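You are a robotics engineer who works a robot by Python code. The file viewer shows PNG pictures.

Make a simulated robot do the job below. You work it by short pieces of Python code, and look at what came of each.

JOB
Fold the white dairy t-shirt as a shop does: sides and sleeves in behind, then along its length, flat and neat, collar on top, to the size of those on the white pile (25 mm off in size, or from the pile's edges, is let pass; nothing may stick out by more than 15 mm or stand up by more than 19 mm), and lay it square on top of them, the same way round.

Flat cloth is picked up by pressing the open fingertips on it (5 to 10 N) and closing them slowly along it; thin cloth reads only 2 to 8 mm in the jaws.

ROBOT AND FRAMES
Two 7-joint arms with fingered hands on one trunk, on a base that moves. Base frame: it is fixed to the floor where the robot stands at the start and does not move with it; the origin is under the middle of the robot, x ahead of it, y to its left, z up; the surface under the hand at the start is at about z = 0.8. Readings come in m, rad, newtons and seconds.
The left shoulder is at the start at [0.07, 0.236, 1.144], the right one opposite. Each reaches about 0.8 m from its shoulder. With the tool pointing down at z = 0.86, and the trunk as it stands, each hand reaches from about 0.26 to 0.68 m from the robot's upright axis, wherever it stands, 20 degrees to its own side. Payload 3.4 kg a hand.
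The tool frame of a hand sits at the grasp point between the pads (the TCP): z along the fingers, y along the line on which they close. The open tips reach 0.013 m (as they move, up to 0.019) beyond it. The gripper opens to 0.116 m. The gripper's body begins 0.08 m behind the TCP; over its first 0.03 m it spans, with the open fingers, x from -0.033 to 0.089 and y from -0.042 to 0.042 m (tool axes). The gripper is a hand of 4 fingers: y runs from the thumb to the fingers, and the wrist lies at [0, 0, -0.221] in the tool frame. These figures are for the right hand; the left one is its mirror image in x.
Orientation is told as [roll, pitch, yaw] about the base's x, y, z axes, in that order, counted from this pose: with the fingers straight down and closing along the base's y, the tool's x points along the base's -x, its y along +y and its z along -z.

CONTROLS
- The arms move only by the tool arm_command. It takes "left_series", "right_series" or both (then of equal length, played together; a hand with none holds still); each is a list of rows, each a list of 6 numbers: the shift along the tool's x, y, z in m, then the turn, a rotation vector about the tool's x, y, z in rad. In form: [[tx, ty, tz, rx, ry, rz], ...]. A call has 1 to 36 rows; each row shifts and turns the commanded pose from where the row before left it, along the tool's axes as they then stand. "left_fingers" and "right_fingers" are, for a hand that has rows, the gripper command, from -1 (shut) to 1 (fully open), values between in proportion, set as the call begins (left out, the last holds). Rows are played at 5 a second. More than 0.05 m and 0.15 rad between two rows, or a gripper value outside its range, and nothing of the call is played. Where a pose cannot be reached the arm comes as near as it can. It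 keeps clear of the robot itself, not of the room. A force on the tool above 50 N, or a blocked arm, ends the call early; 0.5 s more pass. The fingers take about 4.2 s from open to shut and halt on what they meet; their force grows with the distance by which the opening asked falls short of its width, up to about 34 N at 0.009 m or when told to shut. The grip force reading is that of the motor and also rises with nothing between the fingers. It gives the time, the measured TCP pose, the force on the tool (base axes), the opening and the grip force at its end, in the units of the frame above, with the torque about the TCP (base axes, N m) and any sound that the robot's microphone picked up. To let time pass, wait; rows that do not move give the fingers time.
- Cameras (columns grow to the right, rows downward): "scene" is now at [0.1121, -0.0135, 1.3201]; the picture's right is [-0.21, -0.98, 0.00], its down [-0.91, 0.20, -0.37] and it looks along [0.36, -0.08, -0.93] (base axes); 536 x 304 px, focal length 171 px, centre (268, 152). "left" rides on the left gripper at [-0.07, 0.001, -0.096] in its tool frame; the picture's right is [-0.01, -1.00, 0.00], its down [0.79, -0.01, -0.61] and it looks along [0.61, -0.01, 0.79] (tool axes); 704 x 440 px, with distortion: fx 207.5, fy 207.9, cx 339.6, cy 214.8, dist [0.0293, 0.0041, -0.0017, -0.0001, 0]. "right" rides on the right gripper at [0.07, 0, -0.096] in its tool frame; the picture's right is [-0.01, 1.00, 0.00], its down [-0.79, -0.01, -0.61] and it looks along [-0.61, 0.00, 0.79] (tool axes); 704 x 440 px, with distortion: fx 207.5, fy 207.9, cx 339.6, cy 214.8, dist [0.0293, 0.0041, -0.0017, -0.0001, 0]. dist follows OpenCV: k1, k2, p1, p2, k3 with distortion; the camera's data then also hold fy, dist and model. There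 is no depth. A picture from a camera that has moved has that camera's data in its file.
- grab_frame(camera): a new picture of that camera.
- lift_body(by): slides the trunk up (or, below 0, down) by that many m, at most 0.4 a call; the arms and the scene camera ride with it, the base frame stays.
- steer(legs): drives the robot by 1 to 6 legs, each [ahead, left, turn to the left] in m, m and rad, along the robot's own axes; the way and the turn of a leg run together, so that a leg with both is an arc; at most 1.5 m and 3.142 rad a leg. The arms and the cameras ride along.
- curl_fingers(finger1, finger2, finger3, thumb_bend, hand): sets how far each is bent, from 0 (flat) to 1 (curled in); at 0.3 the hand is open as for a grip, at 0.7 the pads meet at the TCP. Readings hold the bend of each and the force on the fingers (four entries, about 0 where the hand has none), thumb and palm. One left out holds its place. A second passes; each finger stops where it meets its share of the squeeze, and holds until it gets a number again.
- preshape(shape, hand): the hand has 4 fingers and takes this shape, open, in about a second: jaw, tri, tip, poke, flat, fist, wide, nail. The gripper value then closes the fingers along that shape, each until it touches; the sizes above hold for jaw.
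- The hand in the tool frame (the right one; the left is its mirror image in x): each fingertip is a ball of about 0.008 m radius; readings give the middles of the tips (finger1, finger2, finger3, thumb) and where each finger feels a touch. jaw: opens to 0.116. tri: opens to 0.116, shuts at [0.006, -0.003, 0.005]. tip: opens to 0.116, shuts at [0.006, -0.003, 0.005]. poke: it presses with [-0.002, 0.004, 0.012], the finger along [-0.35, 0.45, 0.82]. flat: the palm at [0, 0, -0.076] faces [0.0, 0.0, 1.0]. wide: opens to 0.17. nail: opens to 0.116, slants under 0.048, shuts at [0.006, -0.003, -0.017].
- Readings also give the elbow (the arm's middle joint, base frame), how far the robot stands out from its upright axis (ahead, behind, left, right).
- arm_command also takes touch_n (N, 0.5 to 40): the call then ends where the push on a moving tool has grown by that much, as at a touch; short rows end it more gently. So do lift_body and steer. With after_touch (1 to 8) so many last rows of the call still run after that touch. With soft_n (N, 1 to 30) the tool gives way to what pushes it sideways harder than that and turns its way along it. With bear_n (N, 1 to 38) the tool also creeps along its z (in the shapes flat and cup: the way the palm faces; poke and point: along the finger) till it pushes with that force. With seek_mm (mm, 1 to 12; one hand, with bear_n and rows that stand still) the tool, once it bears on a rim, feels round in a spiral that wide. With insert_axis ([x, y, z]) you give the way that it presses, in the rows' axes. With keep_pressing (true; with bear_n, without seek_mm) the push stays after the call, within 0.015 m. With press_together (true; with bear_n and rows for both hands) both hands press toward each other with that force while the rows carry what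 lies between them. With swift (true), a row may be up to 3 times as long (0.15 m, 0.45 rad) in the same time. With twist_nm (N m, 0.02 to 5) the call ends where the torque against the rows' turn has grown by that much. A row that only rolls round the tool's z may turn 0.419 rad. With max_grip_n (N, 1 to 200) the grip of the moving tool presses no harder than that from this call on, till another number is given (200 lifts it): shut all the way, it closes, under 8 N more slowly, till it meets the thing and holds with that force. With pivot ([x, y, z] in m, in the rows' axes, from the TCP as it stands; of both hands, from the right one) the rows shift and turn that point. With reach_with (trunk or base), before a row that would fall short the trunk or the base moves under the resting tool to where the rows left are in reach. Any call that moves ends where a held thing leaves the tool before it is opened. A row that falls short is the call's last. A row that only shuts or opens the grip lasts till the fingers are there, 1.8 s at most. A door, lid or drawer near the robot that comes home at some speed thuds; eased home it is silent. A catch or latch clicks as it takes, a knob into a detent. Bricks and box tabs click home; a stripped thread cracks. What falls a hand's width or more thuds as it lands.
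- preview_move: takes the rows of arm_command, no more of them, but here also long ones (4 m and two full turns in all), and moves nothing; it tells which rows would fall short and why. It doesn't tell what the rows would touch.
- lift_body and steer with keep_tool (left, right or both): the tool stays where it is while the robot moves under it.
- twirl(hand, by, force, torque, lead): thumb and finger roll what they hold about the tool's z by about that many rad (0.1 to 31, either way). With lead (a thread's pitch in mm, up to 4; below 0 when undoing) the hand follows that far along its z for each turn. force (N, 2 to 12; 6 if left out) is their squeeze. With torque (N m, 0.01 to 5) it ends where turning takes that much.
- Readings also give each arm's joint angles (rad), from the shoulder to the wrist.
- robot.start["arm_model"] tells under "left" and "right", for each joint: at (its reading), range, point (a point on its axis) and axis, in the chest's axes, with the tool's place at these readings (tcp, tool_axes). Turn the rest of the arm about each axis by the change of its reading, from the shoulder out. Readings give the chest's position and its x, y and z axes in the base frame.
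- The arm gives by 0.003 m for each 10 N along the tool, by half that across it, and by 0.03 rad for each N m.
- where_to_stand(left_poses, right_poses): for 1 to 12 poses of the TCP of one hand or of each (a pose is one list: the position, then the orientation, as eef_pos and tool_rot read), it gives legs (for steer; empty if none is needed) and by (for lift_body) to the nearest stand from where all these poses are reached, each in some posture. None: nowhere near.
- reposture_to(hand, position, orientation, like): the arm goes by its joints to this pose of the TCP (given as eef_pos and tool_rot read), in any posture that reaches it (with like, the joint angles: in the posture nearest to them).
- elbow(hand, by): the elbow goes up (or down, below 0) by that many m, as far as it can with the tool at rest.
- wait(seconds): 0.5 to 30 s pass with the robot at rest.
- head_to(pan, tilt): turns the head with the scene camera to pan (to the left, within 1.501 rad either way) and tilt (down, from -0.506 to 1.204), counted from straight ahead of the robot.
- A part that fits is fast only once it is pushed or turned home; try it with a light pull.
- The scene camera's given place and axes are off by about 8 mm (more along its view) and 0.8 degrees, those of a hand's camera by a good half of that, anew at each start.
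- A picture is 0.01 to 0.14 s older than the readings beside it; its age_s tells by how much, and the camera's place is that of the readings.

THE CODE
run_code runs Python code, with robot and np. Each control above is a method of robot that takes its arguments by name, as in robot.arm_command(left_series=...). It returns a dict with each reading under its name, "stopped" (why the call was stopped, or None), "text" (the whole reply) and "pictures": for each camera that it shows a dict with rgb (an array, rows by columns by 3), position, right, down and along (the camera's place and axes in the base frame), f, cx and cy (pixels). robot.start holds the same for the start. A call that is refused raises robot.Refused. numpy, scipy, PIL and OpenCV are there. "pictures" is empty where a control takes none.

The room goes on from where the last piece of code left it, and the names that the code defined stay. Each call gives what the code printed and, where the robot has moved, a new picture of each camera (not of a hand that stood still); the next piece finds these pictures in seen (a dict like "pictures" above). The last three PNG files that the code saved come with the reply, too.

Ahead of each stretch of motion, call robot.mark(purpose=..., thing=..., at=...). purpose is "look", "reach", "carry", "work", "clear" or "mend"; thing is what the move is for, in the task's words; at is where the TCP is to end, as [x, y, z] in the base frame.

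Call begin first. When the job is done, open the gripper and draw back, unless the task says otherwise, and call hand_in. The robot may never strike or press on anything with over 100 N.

Request:
begin()

```text
The code runs in /workdir/runs/start0.
t: 0.0
left_eef_pos: [0.5443, 0.1474, 1.0413]
left_tool_rot: [0.002, 0.004, 0.0]
left_wrist_force: [0.0, 0.0, 0.0]
left_moment: [0.0, 0.0, 0.0]
left_opening: 0.1159
left_grip_force: 0.1
left_shape: jaw
left_bend: [0.3, 0.3, 0.3, 0.3]
left_finger forces: [0.1, 0.0, 0.0, 0.0, 0.0, 0.0]
left_fingertips: [[-0.0193, 0.0657, 0.0053], [0.0197, 0.0655, 0.0054], [0.0201, -0.0654, 0.0045], [-0.0192, -0.0663, 0.0052]]
left_joint angles: [1.892, 0.501, -1.684, 1.297, -1.311, 1.689, -0.777]
left_elbow: [0.312, 0.343, 1.221]
right_eef_pos: [0.3616, -0.3074, 1.1164]
right_tool_rot: [0.0, 0.002, 0.0]
right_wrist_force: [0.0, 0.0, 0.0]
right_moment: [0.0, 0.0, 0.0]
right_opening: 0.1159
right_grip_force: 0.1
right_shape: jaw
right_bend: [0.3, 0.3, 0.3, 0.3]
right_finger forces: [0.0, 0.0, 0.0, 0.0, 0.0, 0.0]
right_fingertips: [[0.019, 0.0663, 0.0047], [-0.0194, 0.0663, 0.0051], [-0.0198, -0.0653, 0.005], [0.0189, -0.0661, 0.0051]]
right_joint angles: [0.086, 2.307, 0.251, 2.025, -0.77, 1.517, 2.066]
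right_elbow: [0.082, -0.434, 1.335]
trunk travel left (down, up): [-0.651, 0.289]
robot x, y, heading: [-0.0018, 0.0028, -0.003]
stands out: [0.64, 0.26, 0.41, 0.51]
chest position: [0.0028, -0.0007, 1.144]
chest axes: [[1.0, 0.0, -0.0025], [0.0, 1.0, 0.0006], [0.0025, -0.0006, 1.0]]
head pan, tilt: [-0.213, 1.194]
at 0 s; pictures: scene, right, left
```

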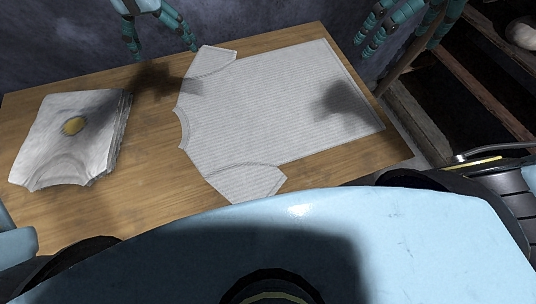

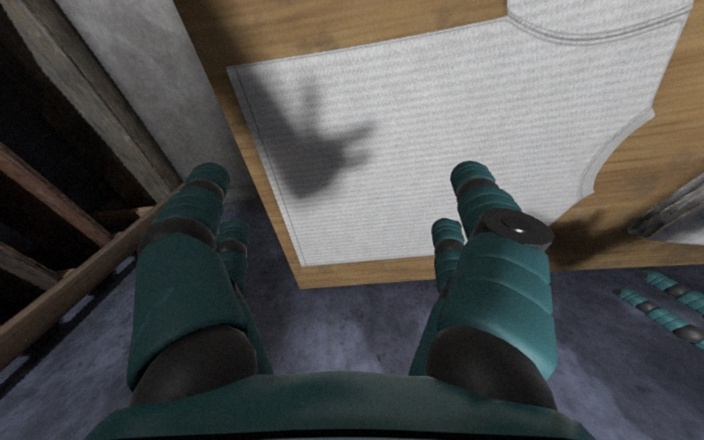

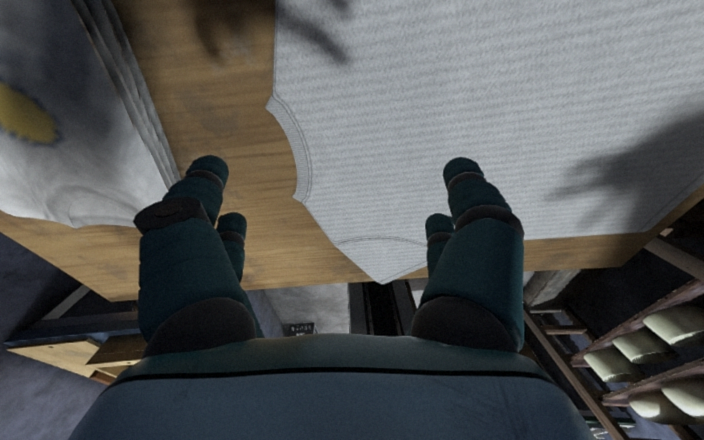

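```python
import cv2, json
from PIL import Image
st = robot.start
print(st.keys())
for k,v in st['pictures'].items():
    print(k, {a:(b if a!='rgb' else b.shape) for a,b in v.items()})
print(st['arm_model'])
im = st['pictures']['scene']['rgb']
Image.fromarray(im).resize((536*3,304*3),Image.LANCZOS).save('s.png')
```

```text
dict_keys(['stopped', 'text', 't', 'left_eef_pos', 'left_tool_rot', 'left_wrist_force', 'left_moment', 'left_opening', 'left_grip_force', 'left_shape', 'left_bend', 'left_finger forces', 'left_fingertips', 'left_joint angles', 'left_elbow', 'right_eef_pos', 'right_tool_rot', 'right_wrist_force', 'right_moment', 'right_opening', 'right_grip_force', 'right_shape', 'right_bend', 'right_finger forces', 'right_fingertips', 'right_joint angles', 'right_elbow', 'trunk travel left (down, up)', 'robot x, y, heading', 'stands out', 'chest position', 'chest axes', 'head pan, tilt', 'pictures', 'arm_model'])
scene {'position': array([ 0.1121, -0.0135,  1.3201]), 'right': array([-0.2118, -0.9773,  0.    ]), 'down': array([-0.9096,  0.1972, -0.3658]), 'along': array([ 0.3575, -0.0775, -0.9307]), 'f': 170.7, 'cx': 268.0, 'cy': 152.0, 'age_s': 0.091, 'rgb': (304, 536, 3)}
right {'position': array([ 0.2932, -0.3065,  1.213 ]), 'right': array([8.3e-03, 1.0e+00, 3.0e-04]), 'down': array([ 0.7953, -0.0068,  0.6063]), 'along': array([ 0.6062, -0.0048, -0.7954]), 'f': 207.5, 'cx': 339.6, 'cy': 214.8, 'fy': 207.9, 'dist': array([ 0.0293,  0.0041, -0.0017, -0.0001,  0.    ]), 'model': 'radial', 'age_s': 0.109, 'rgb': (440, 704, 3)}
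left {'position': array([0.6151, 0.1466, 1.1366]), 'right': array([ 0.0096, -1.    , -0.0015]), 'down': array([-0.7927, -0.0085,  0.6095]), 'along': array([-0.6095, -0.0046, -0.7927]), 'f': 207.5, 'cx': 339.6, 'cy': 214.8, 'fy': 207.9, 'dist': array([ 0.0293,  0.0041, -0.0017, -0.0001,  0.    ]), 'model': 'radial', 'age_s': 0.083, 'rgb': (440, 704, 3)}
{'left': {'at': [1.89229, 0.50178, -1.68407, 1.29626, -1.31109, 1.68983, -0.77702], 'range': [[-1.15192, 2.96706], [-0.40143, 2.56563], [-2.56563, 2.56563], [0.03491, 2.51327], [-2.86234, 2.86234], [-2.00713, 2.00713], [-3.00197, 3.00197]], 'point': [[0.0672, 0.1699, 0.0002], [0.0672, 0.2367, 0.0001], [0.1354, 0.2762, 0.023], [0.3085, 0.3434, 0.0777], [0.3952, 0.2946, 0.0966], [0.5389, 0.1485, 0.1213], [0.5389, 0.1485, 0.0663]], 'axis': [[0.0, -1.0, 0.0006], [-0.3184, 0.0005, 0.948], [-0.8311, -0.4811, -0.2789], [0.2648, 0.0986, -0.9592], [-0.696, 0.7081, -0.1194], [0.7131, 0.7011, 0.0012], [-0.0012, -0.0004, 1.0]], 'slides': [False, False, False, False, False, False, False], 'tcp': [0.5391, 0.1486, -0.1002], 'tool_axes': [[-1.0, 0.0001, -0.0012], [0.0001, 1.0, 0.0004], [0.0012, 0.0004, -1.0]]}, 'right': {'at': [0.08517, 2.30645, 0.25203, 2.02458, -0.76934, 1.51617, 2.06664], 'range': [[-1.15192, 2.96706], [-0.40143, 2.56563], [-2.56563, 2.56563], [0.03491, 2.51327], [-2.86234, 2.86234], [-2.00713, 2.00713], [-3.00197, 3.00197]], 'point': [[0.0672, -0.1685, 0.0004], [0.0672, -0.2354, 0.0004], [0.0623, -0.2962, 0.0553], [0.0783, -0.4333, 0.1911], [0.174, -0.4041, 0.2067], [0.3553, -0.306, 0.196], [0.3555, -0.306, 0.141]], 'axis': [[0.0, -1.0, 0.0006], [-0.9962, 0.0, -0.0875], [-0.0587, -0.741, 0.669], [-0.3112, 0.6503, 0.693], [0.8783, 0.4753, -0.0516], [-0.4761, 0.8794, -0.0023], [0.0037, -0.0007, -1.0]], 'slides': [False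, False, False, False, False, False, False], 'tcp': [0.3561, -0.3062, -0.0254], 'tool_axes': [[-1.0, -0.0003, -0.0037], [-0.0003, 1.0, -0.0007], [0.0037, -0.0007, -1.0]]}}
at 0 s; pictures: s.png
```

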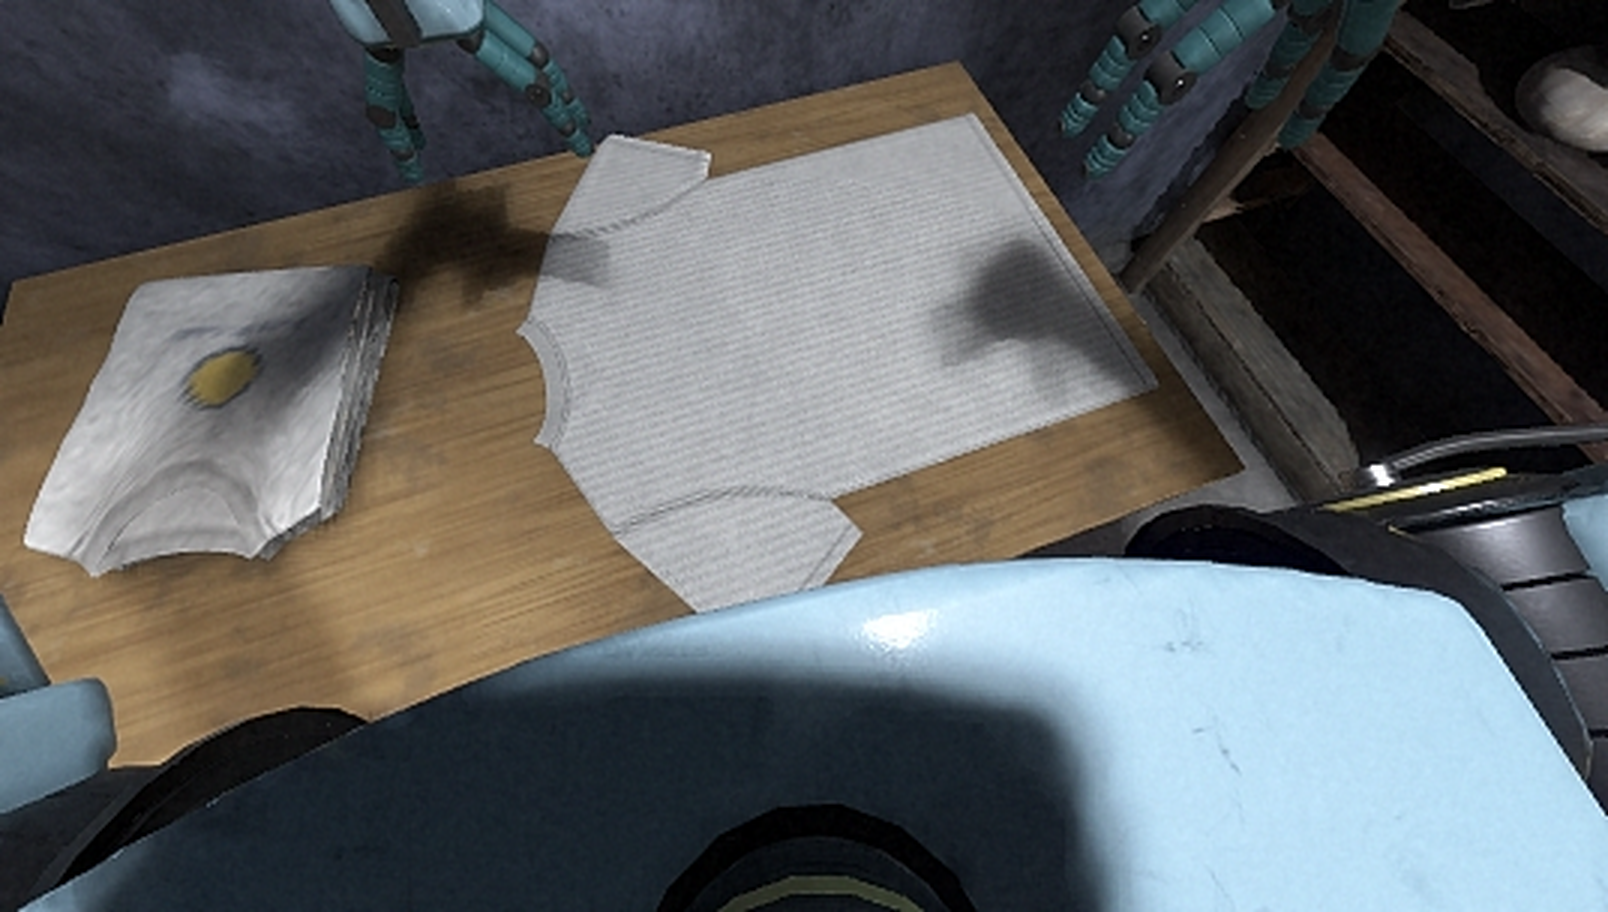

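```python
def project(cam, P):
    P=np.asarray(P,float); d=P-cam['position']
    X=d@cam['right']; Y=d@cam['down']; Z=d@cam['along']
    Z=np.where(Z>1e-3,Z,np.nan)
    x=X/Z; y=Y/Z
    if 'dist' in cam:
        k1,k2,p1,p2,k3=cam['dist']; r2=x*x+y*y
        rad=1+k1*r2+k2*r2**2+k3*r2**3
        x,y=x*rad+2*p1*x*y+p2*(r2+2*x*x), y*rad+p1*(r2+2*y*y)+2*p2*x*y
    return np.stack([cam['f']*x+cam['cx'], cam.get('fy',cam['f'])*y+cam['cy']],-1)
def ray(cam,u,v):
    if 'dist' in cam:
        K=np.array([[cam['f'],0,cam['cx']],[0,cam['fy'],cam['cy']],[0,0,1]])
        x,y=cv2.undistortPoints(np.array([[[u,v]]],float),K,np.array(cam['dist']))[0,0]
    else:
        x=(u-cam['cx'])/cam['f']; y=(v-cam['cy'])/cam['f']
    d=x*cam['right']+y*cam['down']+cam['along']
    return d/np.linalg.norm(d)
def back(cam,u,v,z=0.8):
    d=ray(cam,u,v); t=(z-cam['position'][2])/d[2]
    return cam['position']+t*d
def tri(obs):
    A=np.zeros((3,3));b=np.zeros(3)
    for cam,u,v in obs:
        d=ray(cam,u,v);M=np.eye(3)-np.outer(d,d);A+=M;b+=M@cam['position']
    p=np.linalg.solve(A,b)
    return p,[np.linalg.norm(np.cross(p-c['position'],ray(c,u,v))) for c,u,v in obs]
def topdown(cam,z=0.8,xr=(0.1,0.85),yr=(-0.55,0.75),s=1000,grid=True,gain=1.0):
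    xs=np.arange(xr[1],xr[0],-1/s); ys=np.arange(yr[1],yr[0],-1/s)
    YY,XX=np.meshgrid(ys,xs)
    uv=project(cam,np.stack([XX,YY,np.full_like(XX,z)],-1))
    uv=np.nan_to_num(uv,nan=-10).astype(np.float32)
    out=cv2.remap(cam['rgb'],uv[...,0]-0.5,uv[...,1]-0.5,cv2.INTER_CUBIC)
    out=np.clip(out.astype(float)*gain,0,255).astype(np.uint8).copy()
    if grid:
        for x in np.arange(np.ceil(xr[0]*20)/20,xr[1],0.05):
            r=int(round((xr[1]-x)*s)); 
            for y in np.arange(np.ceil(yr[0]*20)/20,yr[1],0.05):
                c=int(round((yr[1]-y)*s)); cv2.drawMarker(out,(c,r),(255,0,0),cv2.MARKER_CROSS,5,1)
            cv2.putText(out,'%.2f'%x,(2,r+4),cv2.FONT_HERSHEY_SIMPLEX,0.4,(0,255,255),1)
        for y in np.arange(np.ceil(yr[0]*20)/20,yr[1],0.05):
            c=int(round((yr[1]-y)*s)); cv2.putText(out,'%.2f'%y,(c-15,12),cv2.FONT_HERSHEY_SIMPLEX,0.38,(0,255,255),1)
    return out
P0=st['pictures']
for k in P0: Image.fromarray(topdown(P0[k])).save('td_%s.png'%k)
```

```text
at 0 s; pictures: td_scene.png, td_right.png, td_left.png
```

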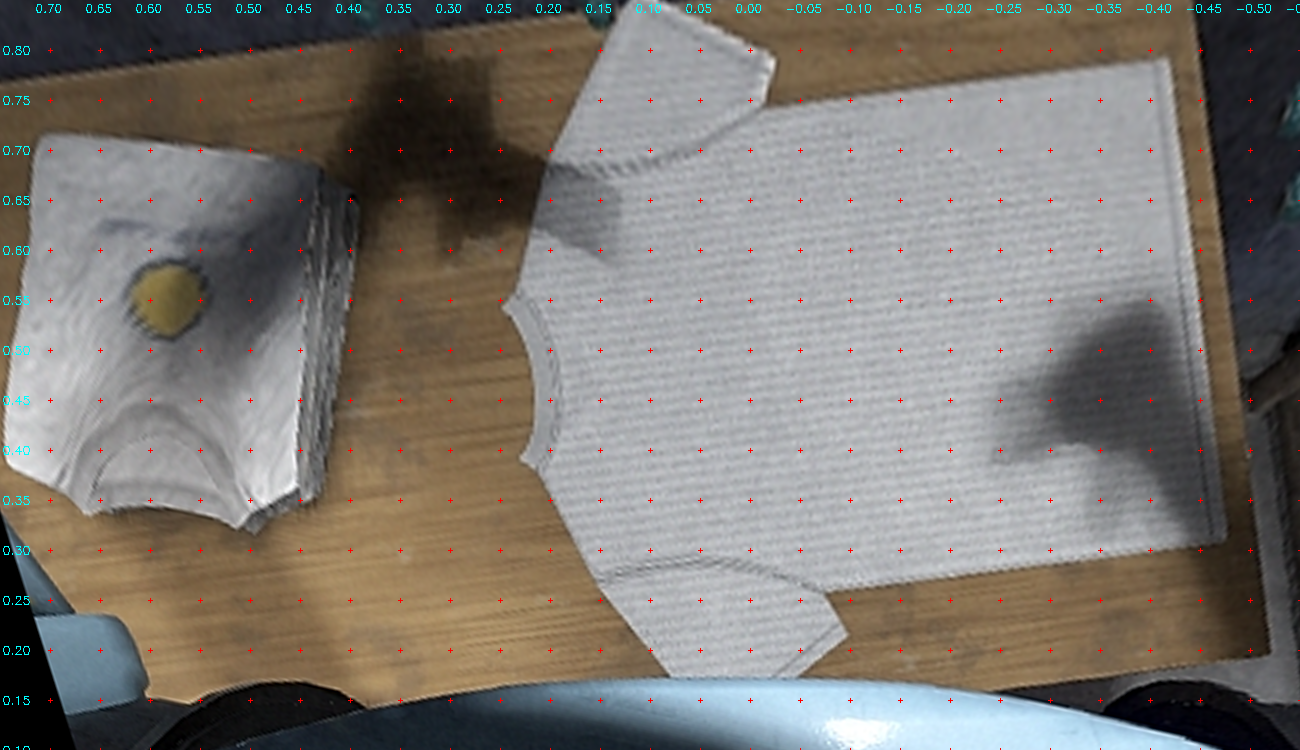

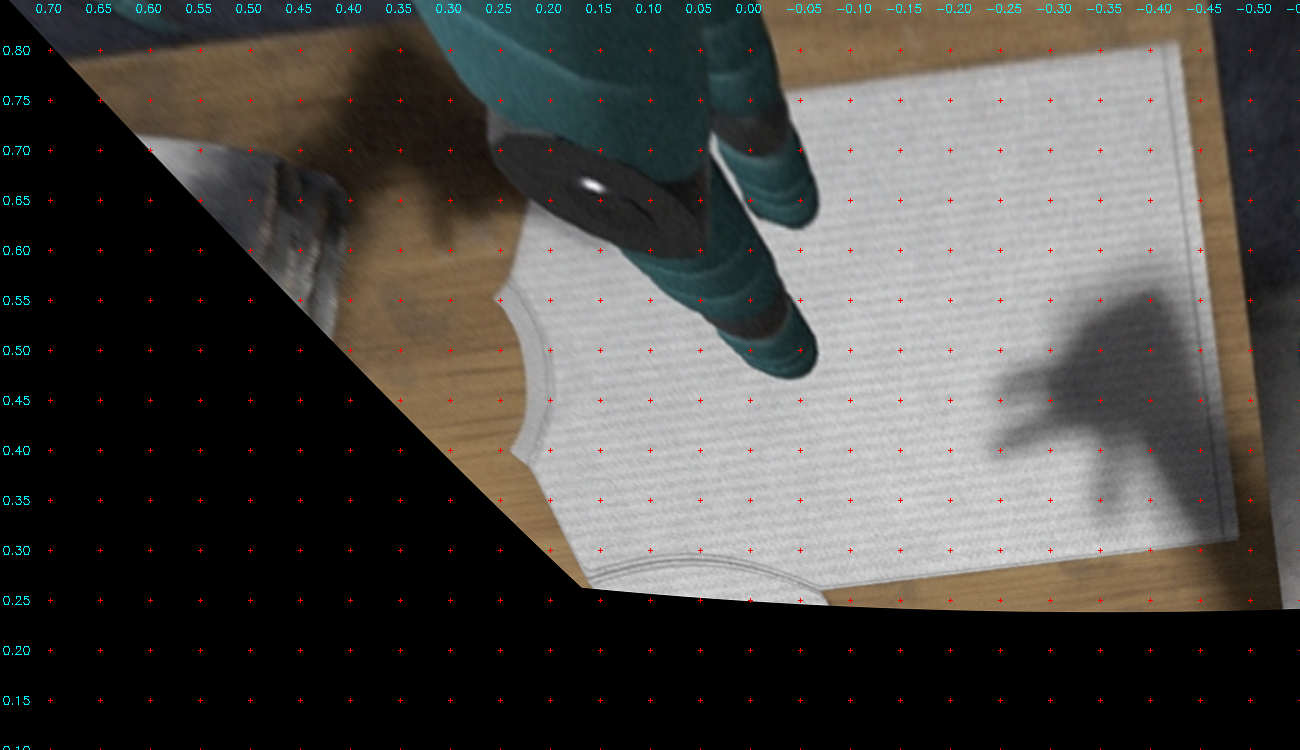

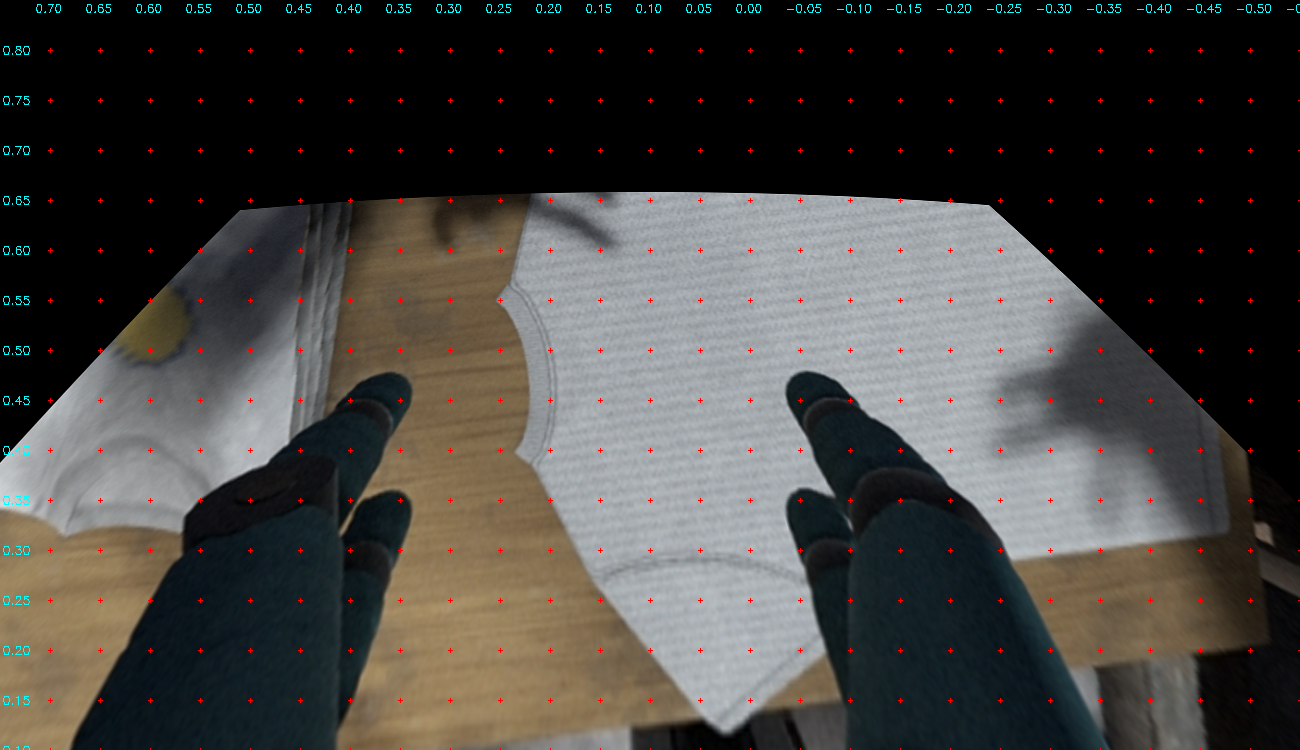

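```python
import time
def grab(c,n=4):
    fr=[robot.grab_frame(camera=c) for _ in range(n)]
    ps=[f['pictures'][c] for f in fr]
    p=dict(ps[-1]); p['rgb']=np.mean([q['rgb'].astype(float) for q in ps],0).round().astype(np.uint8)
    return p
def crop(cam,u0,v0,u1,v1,k=6,gain=1.0,step=10,gam=1.0):
    im=cam['rgb'][v0:v1,u0:u1].astype(float)
    im=np.clip(255*(im*gain/255)**gam,0,255).astype(np.uint8)
    im=cv2.resize(im,None,fx=k,fy=k,interpolation=cv2.INTER_CUBIC)
    for u in range(int(np.ceil(u0/step))*step,u1,step):
        cv2.putText(im,str(u),((u-u0)*k-8,10),cv2.FONT_HERSHEY_SIMPLEX,0.35,(0,255,255),1)
        for v in range(int(np.ceil(v0/step))*step,v1,step):
            cv2.drawMarker(im,((u-u0)*k,(v-v0)*k),(255,0,0),cv2.MARKER_CROSS,3,1)
    for v in range(int(np.ceil(v0/step))*step,v1,step):
        cv2.putText(im,str(v),(0,(v-v0)*k+4),cv2.FONT_HERSHEY_SIMPLEX,0.35,(0,255,255),1)
    return im
def save(im,n): Image.fromarray(im).save(n)
A0={c:grab(c,6) for c in ['scene','left','right']}
r=robot.grab_frame(camera='scene'); print(r.keys(), r['text'])
save(crop(A0['scene'],0,75,150,205,7),'a.png')
save(crop(A0['left'],0,0,240,250,4,gain=1.5,step=20),'b.png')
save(crop(A0['right'],560,140,704,290,6,gain=1.5),'c.png')
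```

```text
dict_keys(['stopped', 'text', 'taken', 'pictures']) taken
at 0 s; pictures: a.png, b.png, c.png
```

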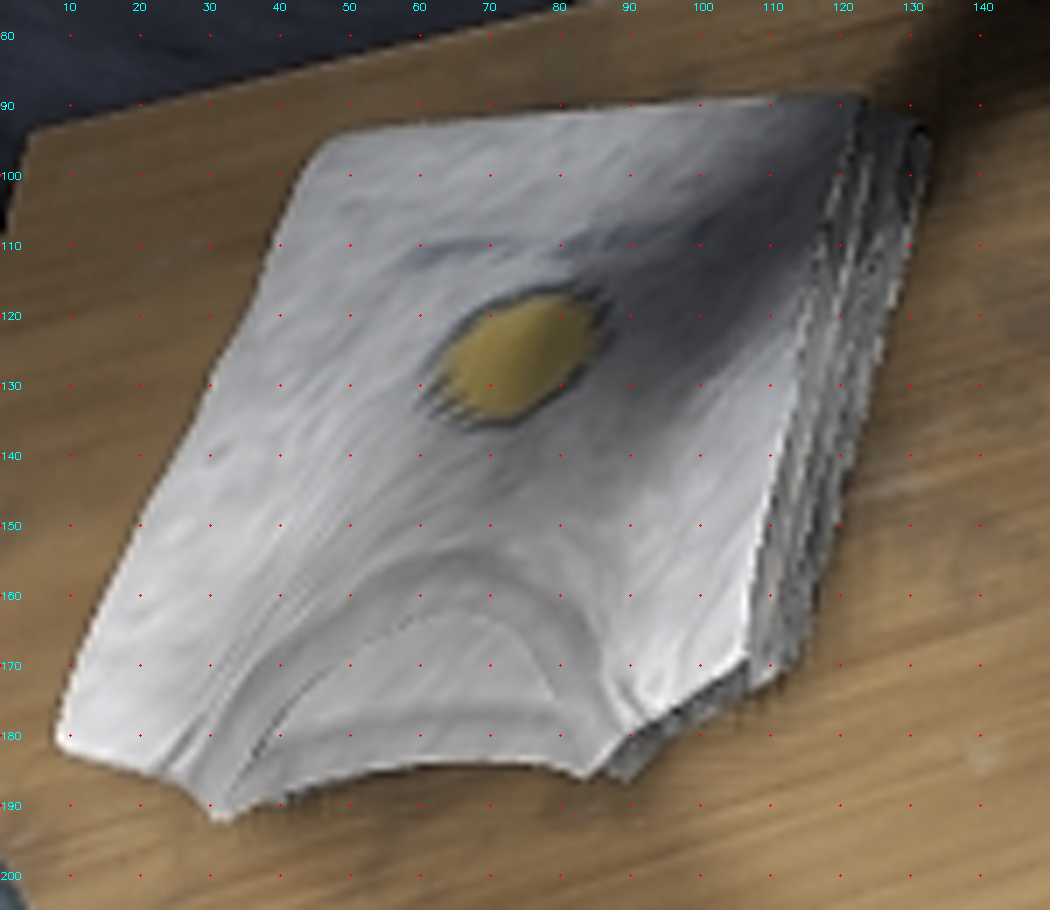

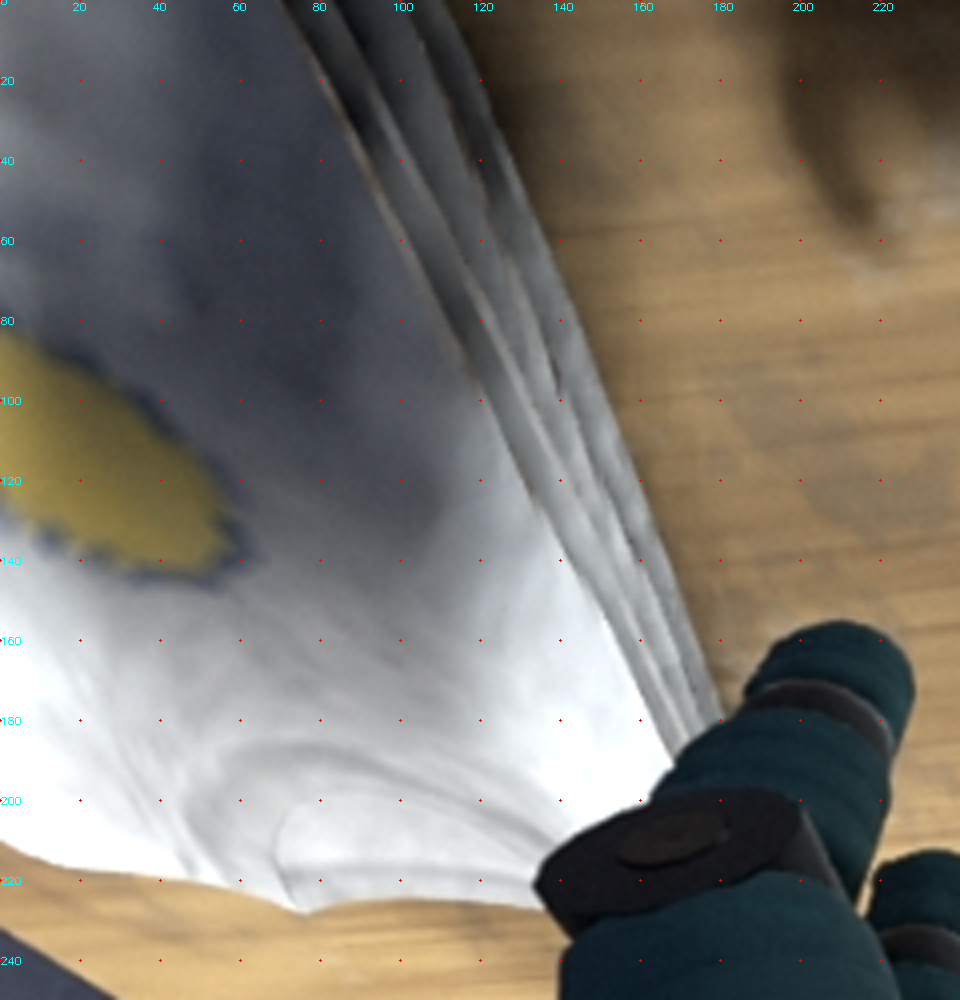

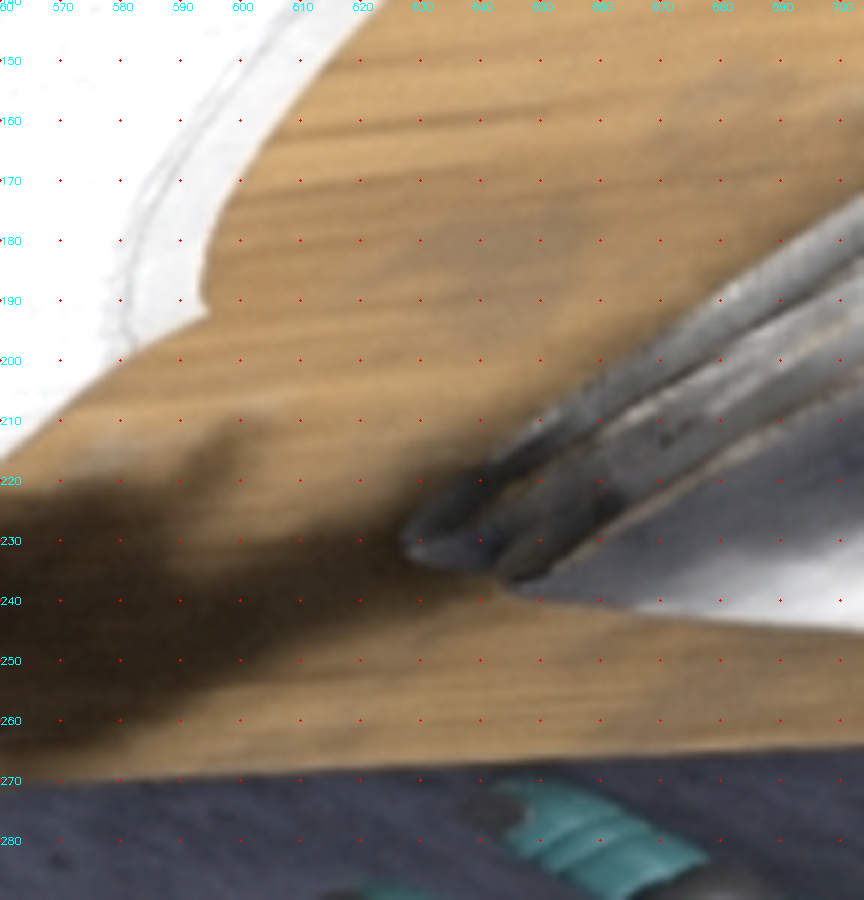

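```python
pts0={'hemN':(0.312,-0.482),'hemF':(0.80,-0.425),'colF':(0.548,0.252),'colN':(0.395,0.235),'pitN':(0.26,-0.072),'pitF':(0.745,-0.018),'slN1':(0.215,-0.095),'slN2':(0.118,0.022),'shN':(0.268,0.155),'tabN':(0.2,-0.52),'tabF':(0.89,-0.44),'slF1':(0.795,-0.025),'slF2':(0.86,0.12)}
for c in A0:
    tiles=[]
    for n,p in pts0.items():
        uv=project(A0[c],np.array([p[0],p[1],0.8]))
        H,W=A0[c]['rgb'].shape[:2]
        if not np.all(np.isfinite(uv)) or not(14<uv[0]<W-14 and 14<uv[1]<H-14): continue
        u,v=int(uv[0]),int(uv[1])
        t=crop(A0[c],u-14,v-14,u+14,v+14,10,step=5)
        cv2.putText(t,n,(200,270),cv2.FONT_HERSHEY_SIMPLEX,0.6,(0,255,0),1); tiles.append(t)
    while len(tiles)%4: tiles.append(np.zeros_like(tiles[0]))
    save(np.vstack([np.hstack(tiles[i:i+4]) for i in range(0,len(tiles),4)]),'t_%s.png'%c)
```

```text
at 0 s; pictures: t_scene.png, t_left.png, t_right.png
```

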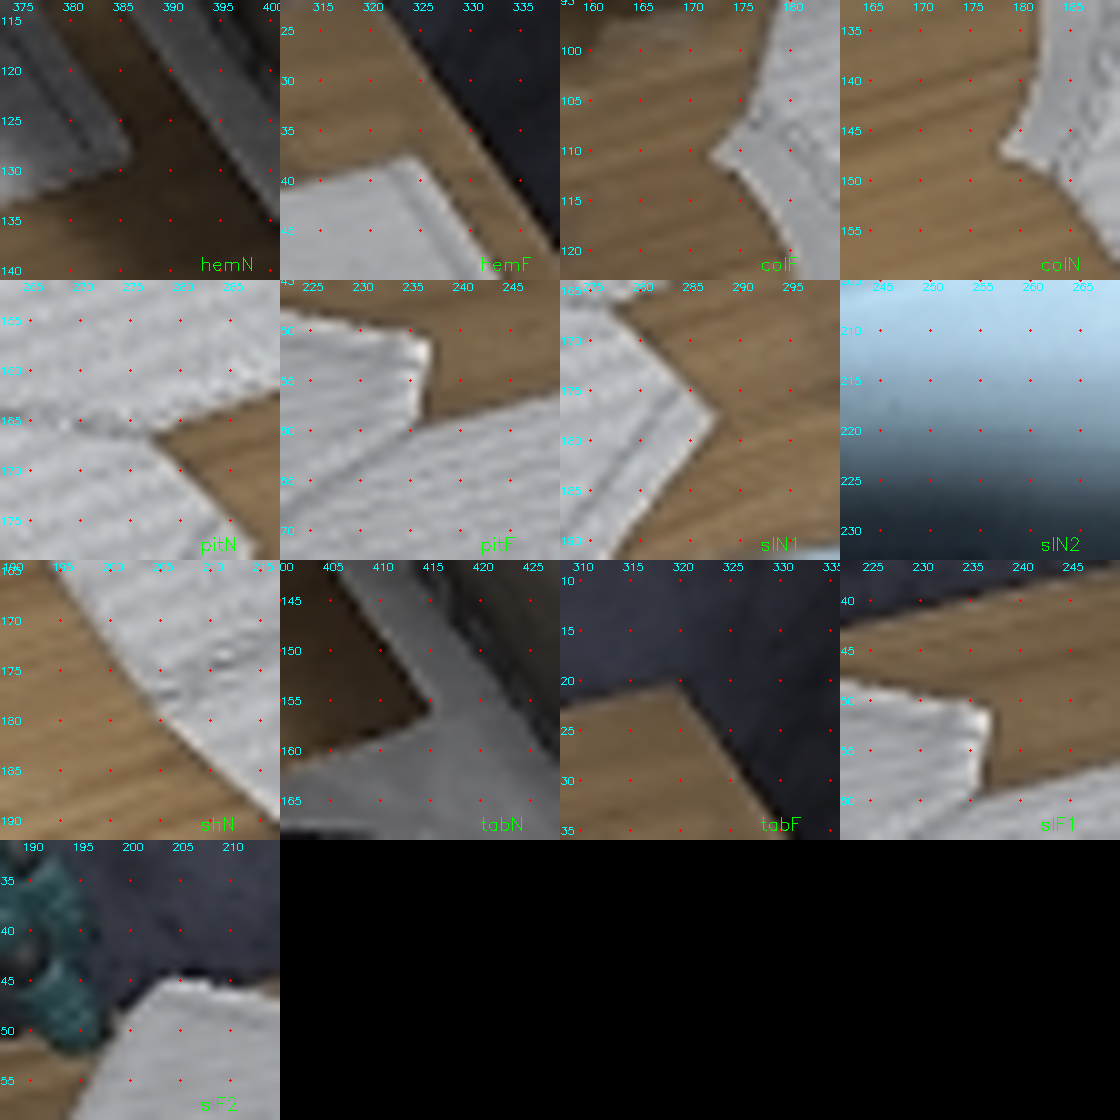

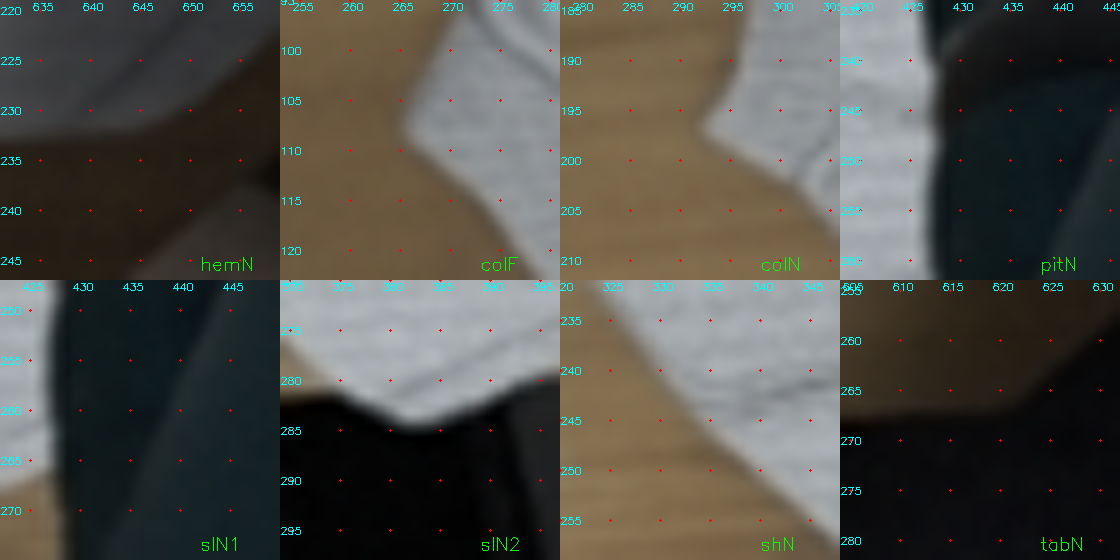

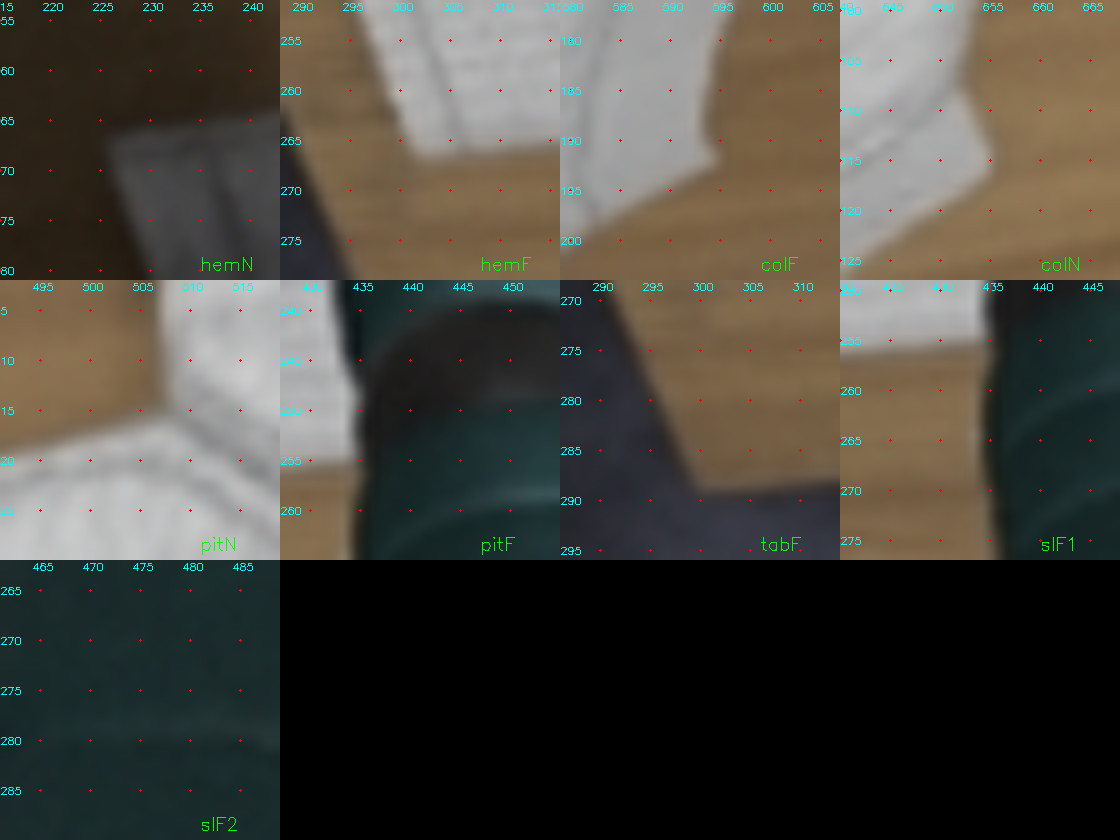

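```python
from scipy.optimize import least_squares
from scipy.spatial.transform import Rotation as Rot
obs={'scene':{'hemN':(386.3,128.8),'hemF':(324.7,37.4),'colF':(171.8,110.5),'colN':(177.7,147.3),'pitN':(277,166.7),'pitF':(235.7,59.7),'slN1':(287.7,177.8),'tabN':(415.3,156.3),'tabF':(320,20),'slF1':(237.2,51),'shN':(204.3,178.8),'pcol':(31.3,192.7),'pFR':(123,88.2),'pround':(74,126)},
'left':{'hemN':(646.5,232.3),'colF':(265,108.3),'colN':(292,197),'tabN':(621.3,266.7),'shN':(333.8,245),'pcol':(76.5,228.5)},
'right':{'hemN':(225.5,66.2),'hemF':(301.7,266.8),'colF':(595,192.3),'colN':(655.5,115.7),'pitN':(507.5,15.3),'tabF':(299.7,289.2),'pFR':(643.5,237.5)}}
def corr(cam,x):
    # x: shift (cam axes) , rotvec (cam axes)
    R=np.stack([cam['right'],cam['down'],cam['along']],1)
    U,_,Vt=np.linalg.svd(R);R=U@Vt
    R2=R@Rot.from_rotvec(x[3:6]).as_matrix()
    c=dict(cam);c['position']=cam['position']+R@x[:3];c['right'],c['down'],c['along']=R2.T
    return c
flat=['hemN','hemF','colF','colN','pitN','pitF','slN1','tabN','tabF','slF1','shN']
cams=['scene','left','right']
def unpack(x):
    cx={c:x[6*i:6*i+6] for i,c in enumerate(cams)}; zt=x[18]; zp=x[19]; P={}
    for i,n in enumerate(flat): P[n]=np.array([x[20+2*i],x[21+2*i],zt-(0.002 if n.startswith('tab') else 0)])
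    o=20+2*len(flat)
    P['pcol']=np.array([x[o],x[o+1],zp]);P['pFR']=np.array([x[o+2],x[o+3],zp])
    return cx,zt,zp,P
def res(x):
    cx,zt,zp,P=unpack(x);r=[]
    for c in cams:
        cc=corr(A0[c],cx[c])
        for n,uv in obs[c].items():
            if n in P: r+=list((project(cc,P[n])-uv)/(1.2 if n[0]=='p' and n[1]!='i' else 0.5))
        s=1 if c=='scene' else 0.55
        r+=list(cx[c][:3]/(np.array([0.004,0.004,0.007])*s))+list(cx[c][3:]/(0.009*s))
    r.append((zt-0.802)/0.01)
    return np.array(r)
x0=np.r_[np.zeros(18),0.8,0.84,np.array([pts0[n] for n in flat]).ravel(),0.33,0.62,0.65,0.41]
sol=least_squares(res,x0);CX,zt,zp,PP=unpack(sol.x)
np.set_printoptions(precision=4,suppress=True,linewidth=160)
print(CX,zt,zp,sol.cost);print(PP)
cs=corr(A0['scene'],CX['scene'])
for n,uv in {'FL':(46,94),'FR':(123,88.2),'NL':(7.5,182),'NR':(106.5,169),'cL':(31.3,192.7),'cR':(84,186.3)}.items(): print(n,back(cs,*uv,z=zp))
for n,uv in {'bFR':(133,94),'bNR':(114,171),'bcR':(90,187)}.items(): print(n,back(cs,*uv,z=zt))
print(back(corr(A0['left'],CX['left']),383,285,zt), back(cs,203,44.7,zt))
save(topdown(cs,z=zp,xr=(0.25,0.75),yr=(0.3,0.8),s=2000),'a.png')
```

```text
{'scene': array([-0.0016, -0.0038, -0.0095, -0.0007,  0.003 , -0.0003]), 'left': array([-0.    ,  0.0005, -0.0001, -0.002 ,  0.0025,  0.0043]), 'right': array([-0.0004, -0.0013,  0.003 , -0.0015,  0.0017, -0.0021])} 0.800902631735743 0.8199857689755395 7.342787267525707
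{'hemN': array([ 0.3118, -0.4863,  0.8009]), 'hemF': array([ 0.8058, -0.426 ,  0.8009]), 'colF': array([0.5494, 0.2533, 0.8009]), 'colN': array([0.3976, 0.2351, 0.8009]), 'pitN': array([ 0.2602, -0.0734,  0.8009]), 'pitF': array([ 0.7533, -0.0133,  0.8009]), 'slN1': array([ 0.2168, -0.0996,  0.8009]), 'tabN': array([ 0.198 , -0.5326,  0.7989]), 'tabF': array([ 0.9277, -0.4466,  0.7989]), 'slF1': array([ 0.8029, -0.0271,  0.8009]), 'shN': array([0.2683, 0.1564, 0.8009]), 'pcol': array([0.3319, 0.6498, 0.82  ]), 'pFR': array([0.6682, 0.4227, 0.82  ])}
FL [0.7055 0.6955 0.82  ]
FR [0.6741 0.4211 0.82  ]
NL [0.3784 0.7262 0.82  ]
NR [0.3581 0.4426 0.82  ]
cL [0.3293 0.6481 0.82  ]
cR [0.3165 0.5011 0.82  ]
bFR [0.6579 0.3974 0.8009]
bNR [0.3553 0.4355 0.8009]
bcR [0.3179 0.5019 0.8009]
[0.1116 0.022  0.8009] [0.873  0.1147 0.8009]
at 0 s; pictures: a.png
```

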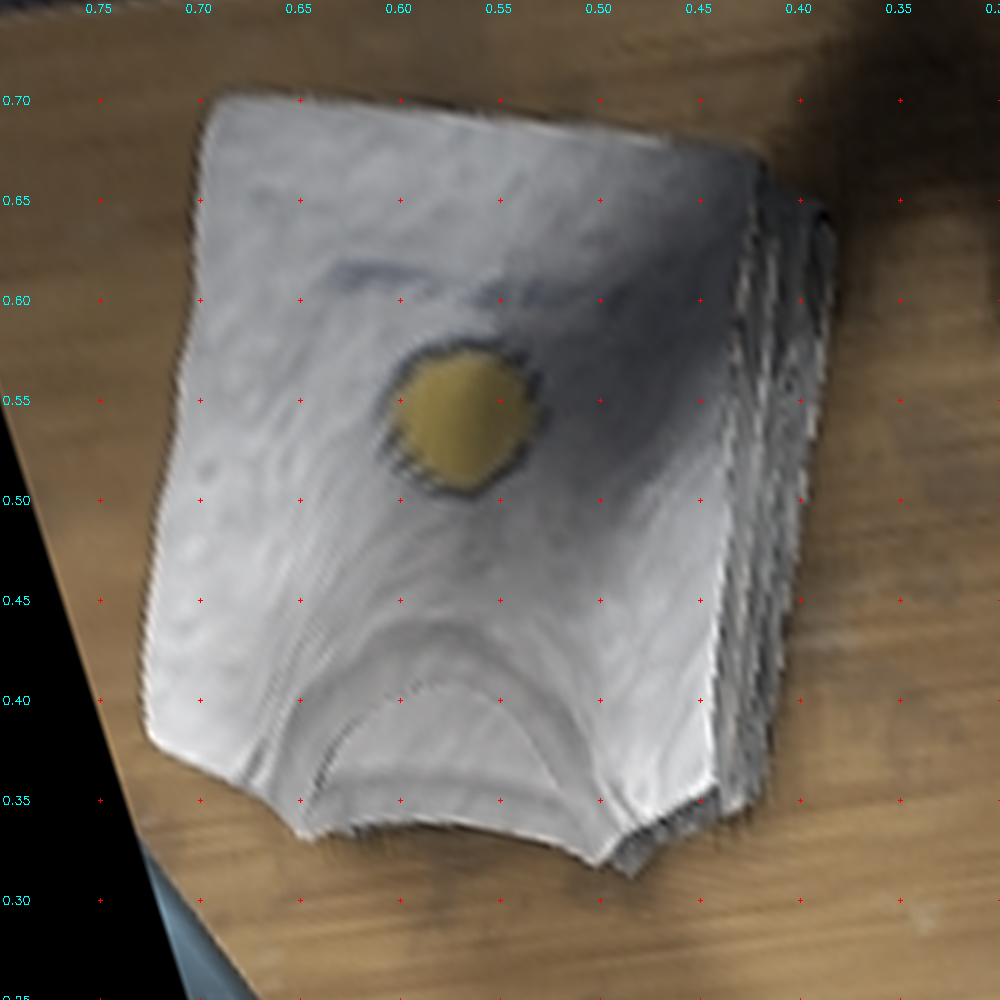

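```python
save(crop(A0['left'],0,200,704,440,2,step=40,gam=0.5),'a.png')
save(crop(A0['right'],0,0,400,440,2,step=40,gam=0.5),'b.png')
save(crop(A0['scene'],300,0,536,250,4,step=20,gam=0.5),'c.png')
cr=corr(A0['right'],CX['right']); cl=corr(A0['left'],CX['left'])
for uv in [(240,198),(200,200)]: print(back(cr,*uv,z=0))
H0=(PP['hemN']+PP['hemF'])[:2]/2; C0=(PP['colN']+PP['colF'])[:2]/2
U=(C0-H0)/np.linalg.norm(C0-H0); Wv=np.array([U[1],-U[0]]); TH=np.arctan2(Wv[1],Wv[0])
def uw(p): d=np.asarray(p)[:2]-H0; return np.array([d@U,d@Wv])
def xyz(u,w,z=0.8): return np.r_[H0+u*U+w*Wv,z]
print(H0,U,Wv,np.degrees(TH))
for n,p in PP.items(): print(n,uw(p))
print('robot',uw([-0.0018,0.0028]))
print('table left corners',uw(back(cs,4,94,0.8)),uw(back(cl,111,301,0.8)))
```

```text
[ 1.0708 -0.9945  0.    ]
[ 1.087  -1.2698  0.    ]
[ 0.5588 -0.4562] [-0.1209  0.9927] [0.9927 0.1209] 6.94265569725304
hemN [-0.0001 -0.2488]
hemF [0.0001 0.2488]
colF [0.7054 0.0765]
colN [ 0.7057 -0.0765]
pitN [ 0.416  -0.2501]
pitF [0.4162 0.2466]
slN1 [ 0.3953 -0.2964]
tabN [-0.0322 -0.3673]
tabF [-0.0351  0.3674]
slF1 [0.3964 0.2942]
shN [ 0.6432 -0.2143]
pcol [ 1.1253 -0.0915]
pFR [0.8592 0.2148]
robot [ 0.5234 -0.501 ]
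table left corners [1.3015 0.3636] [ 1.2971 -0.3625]
at 0 s; pictures: a.png, b.png, c.png
```

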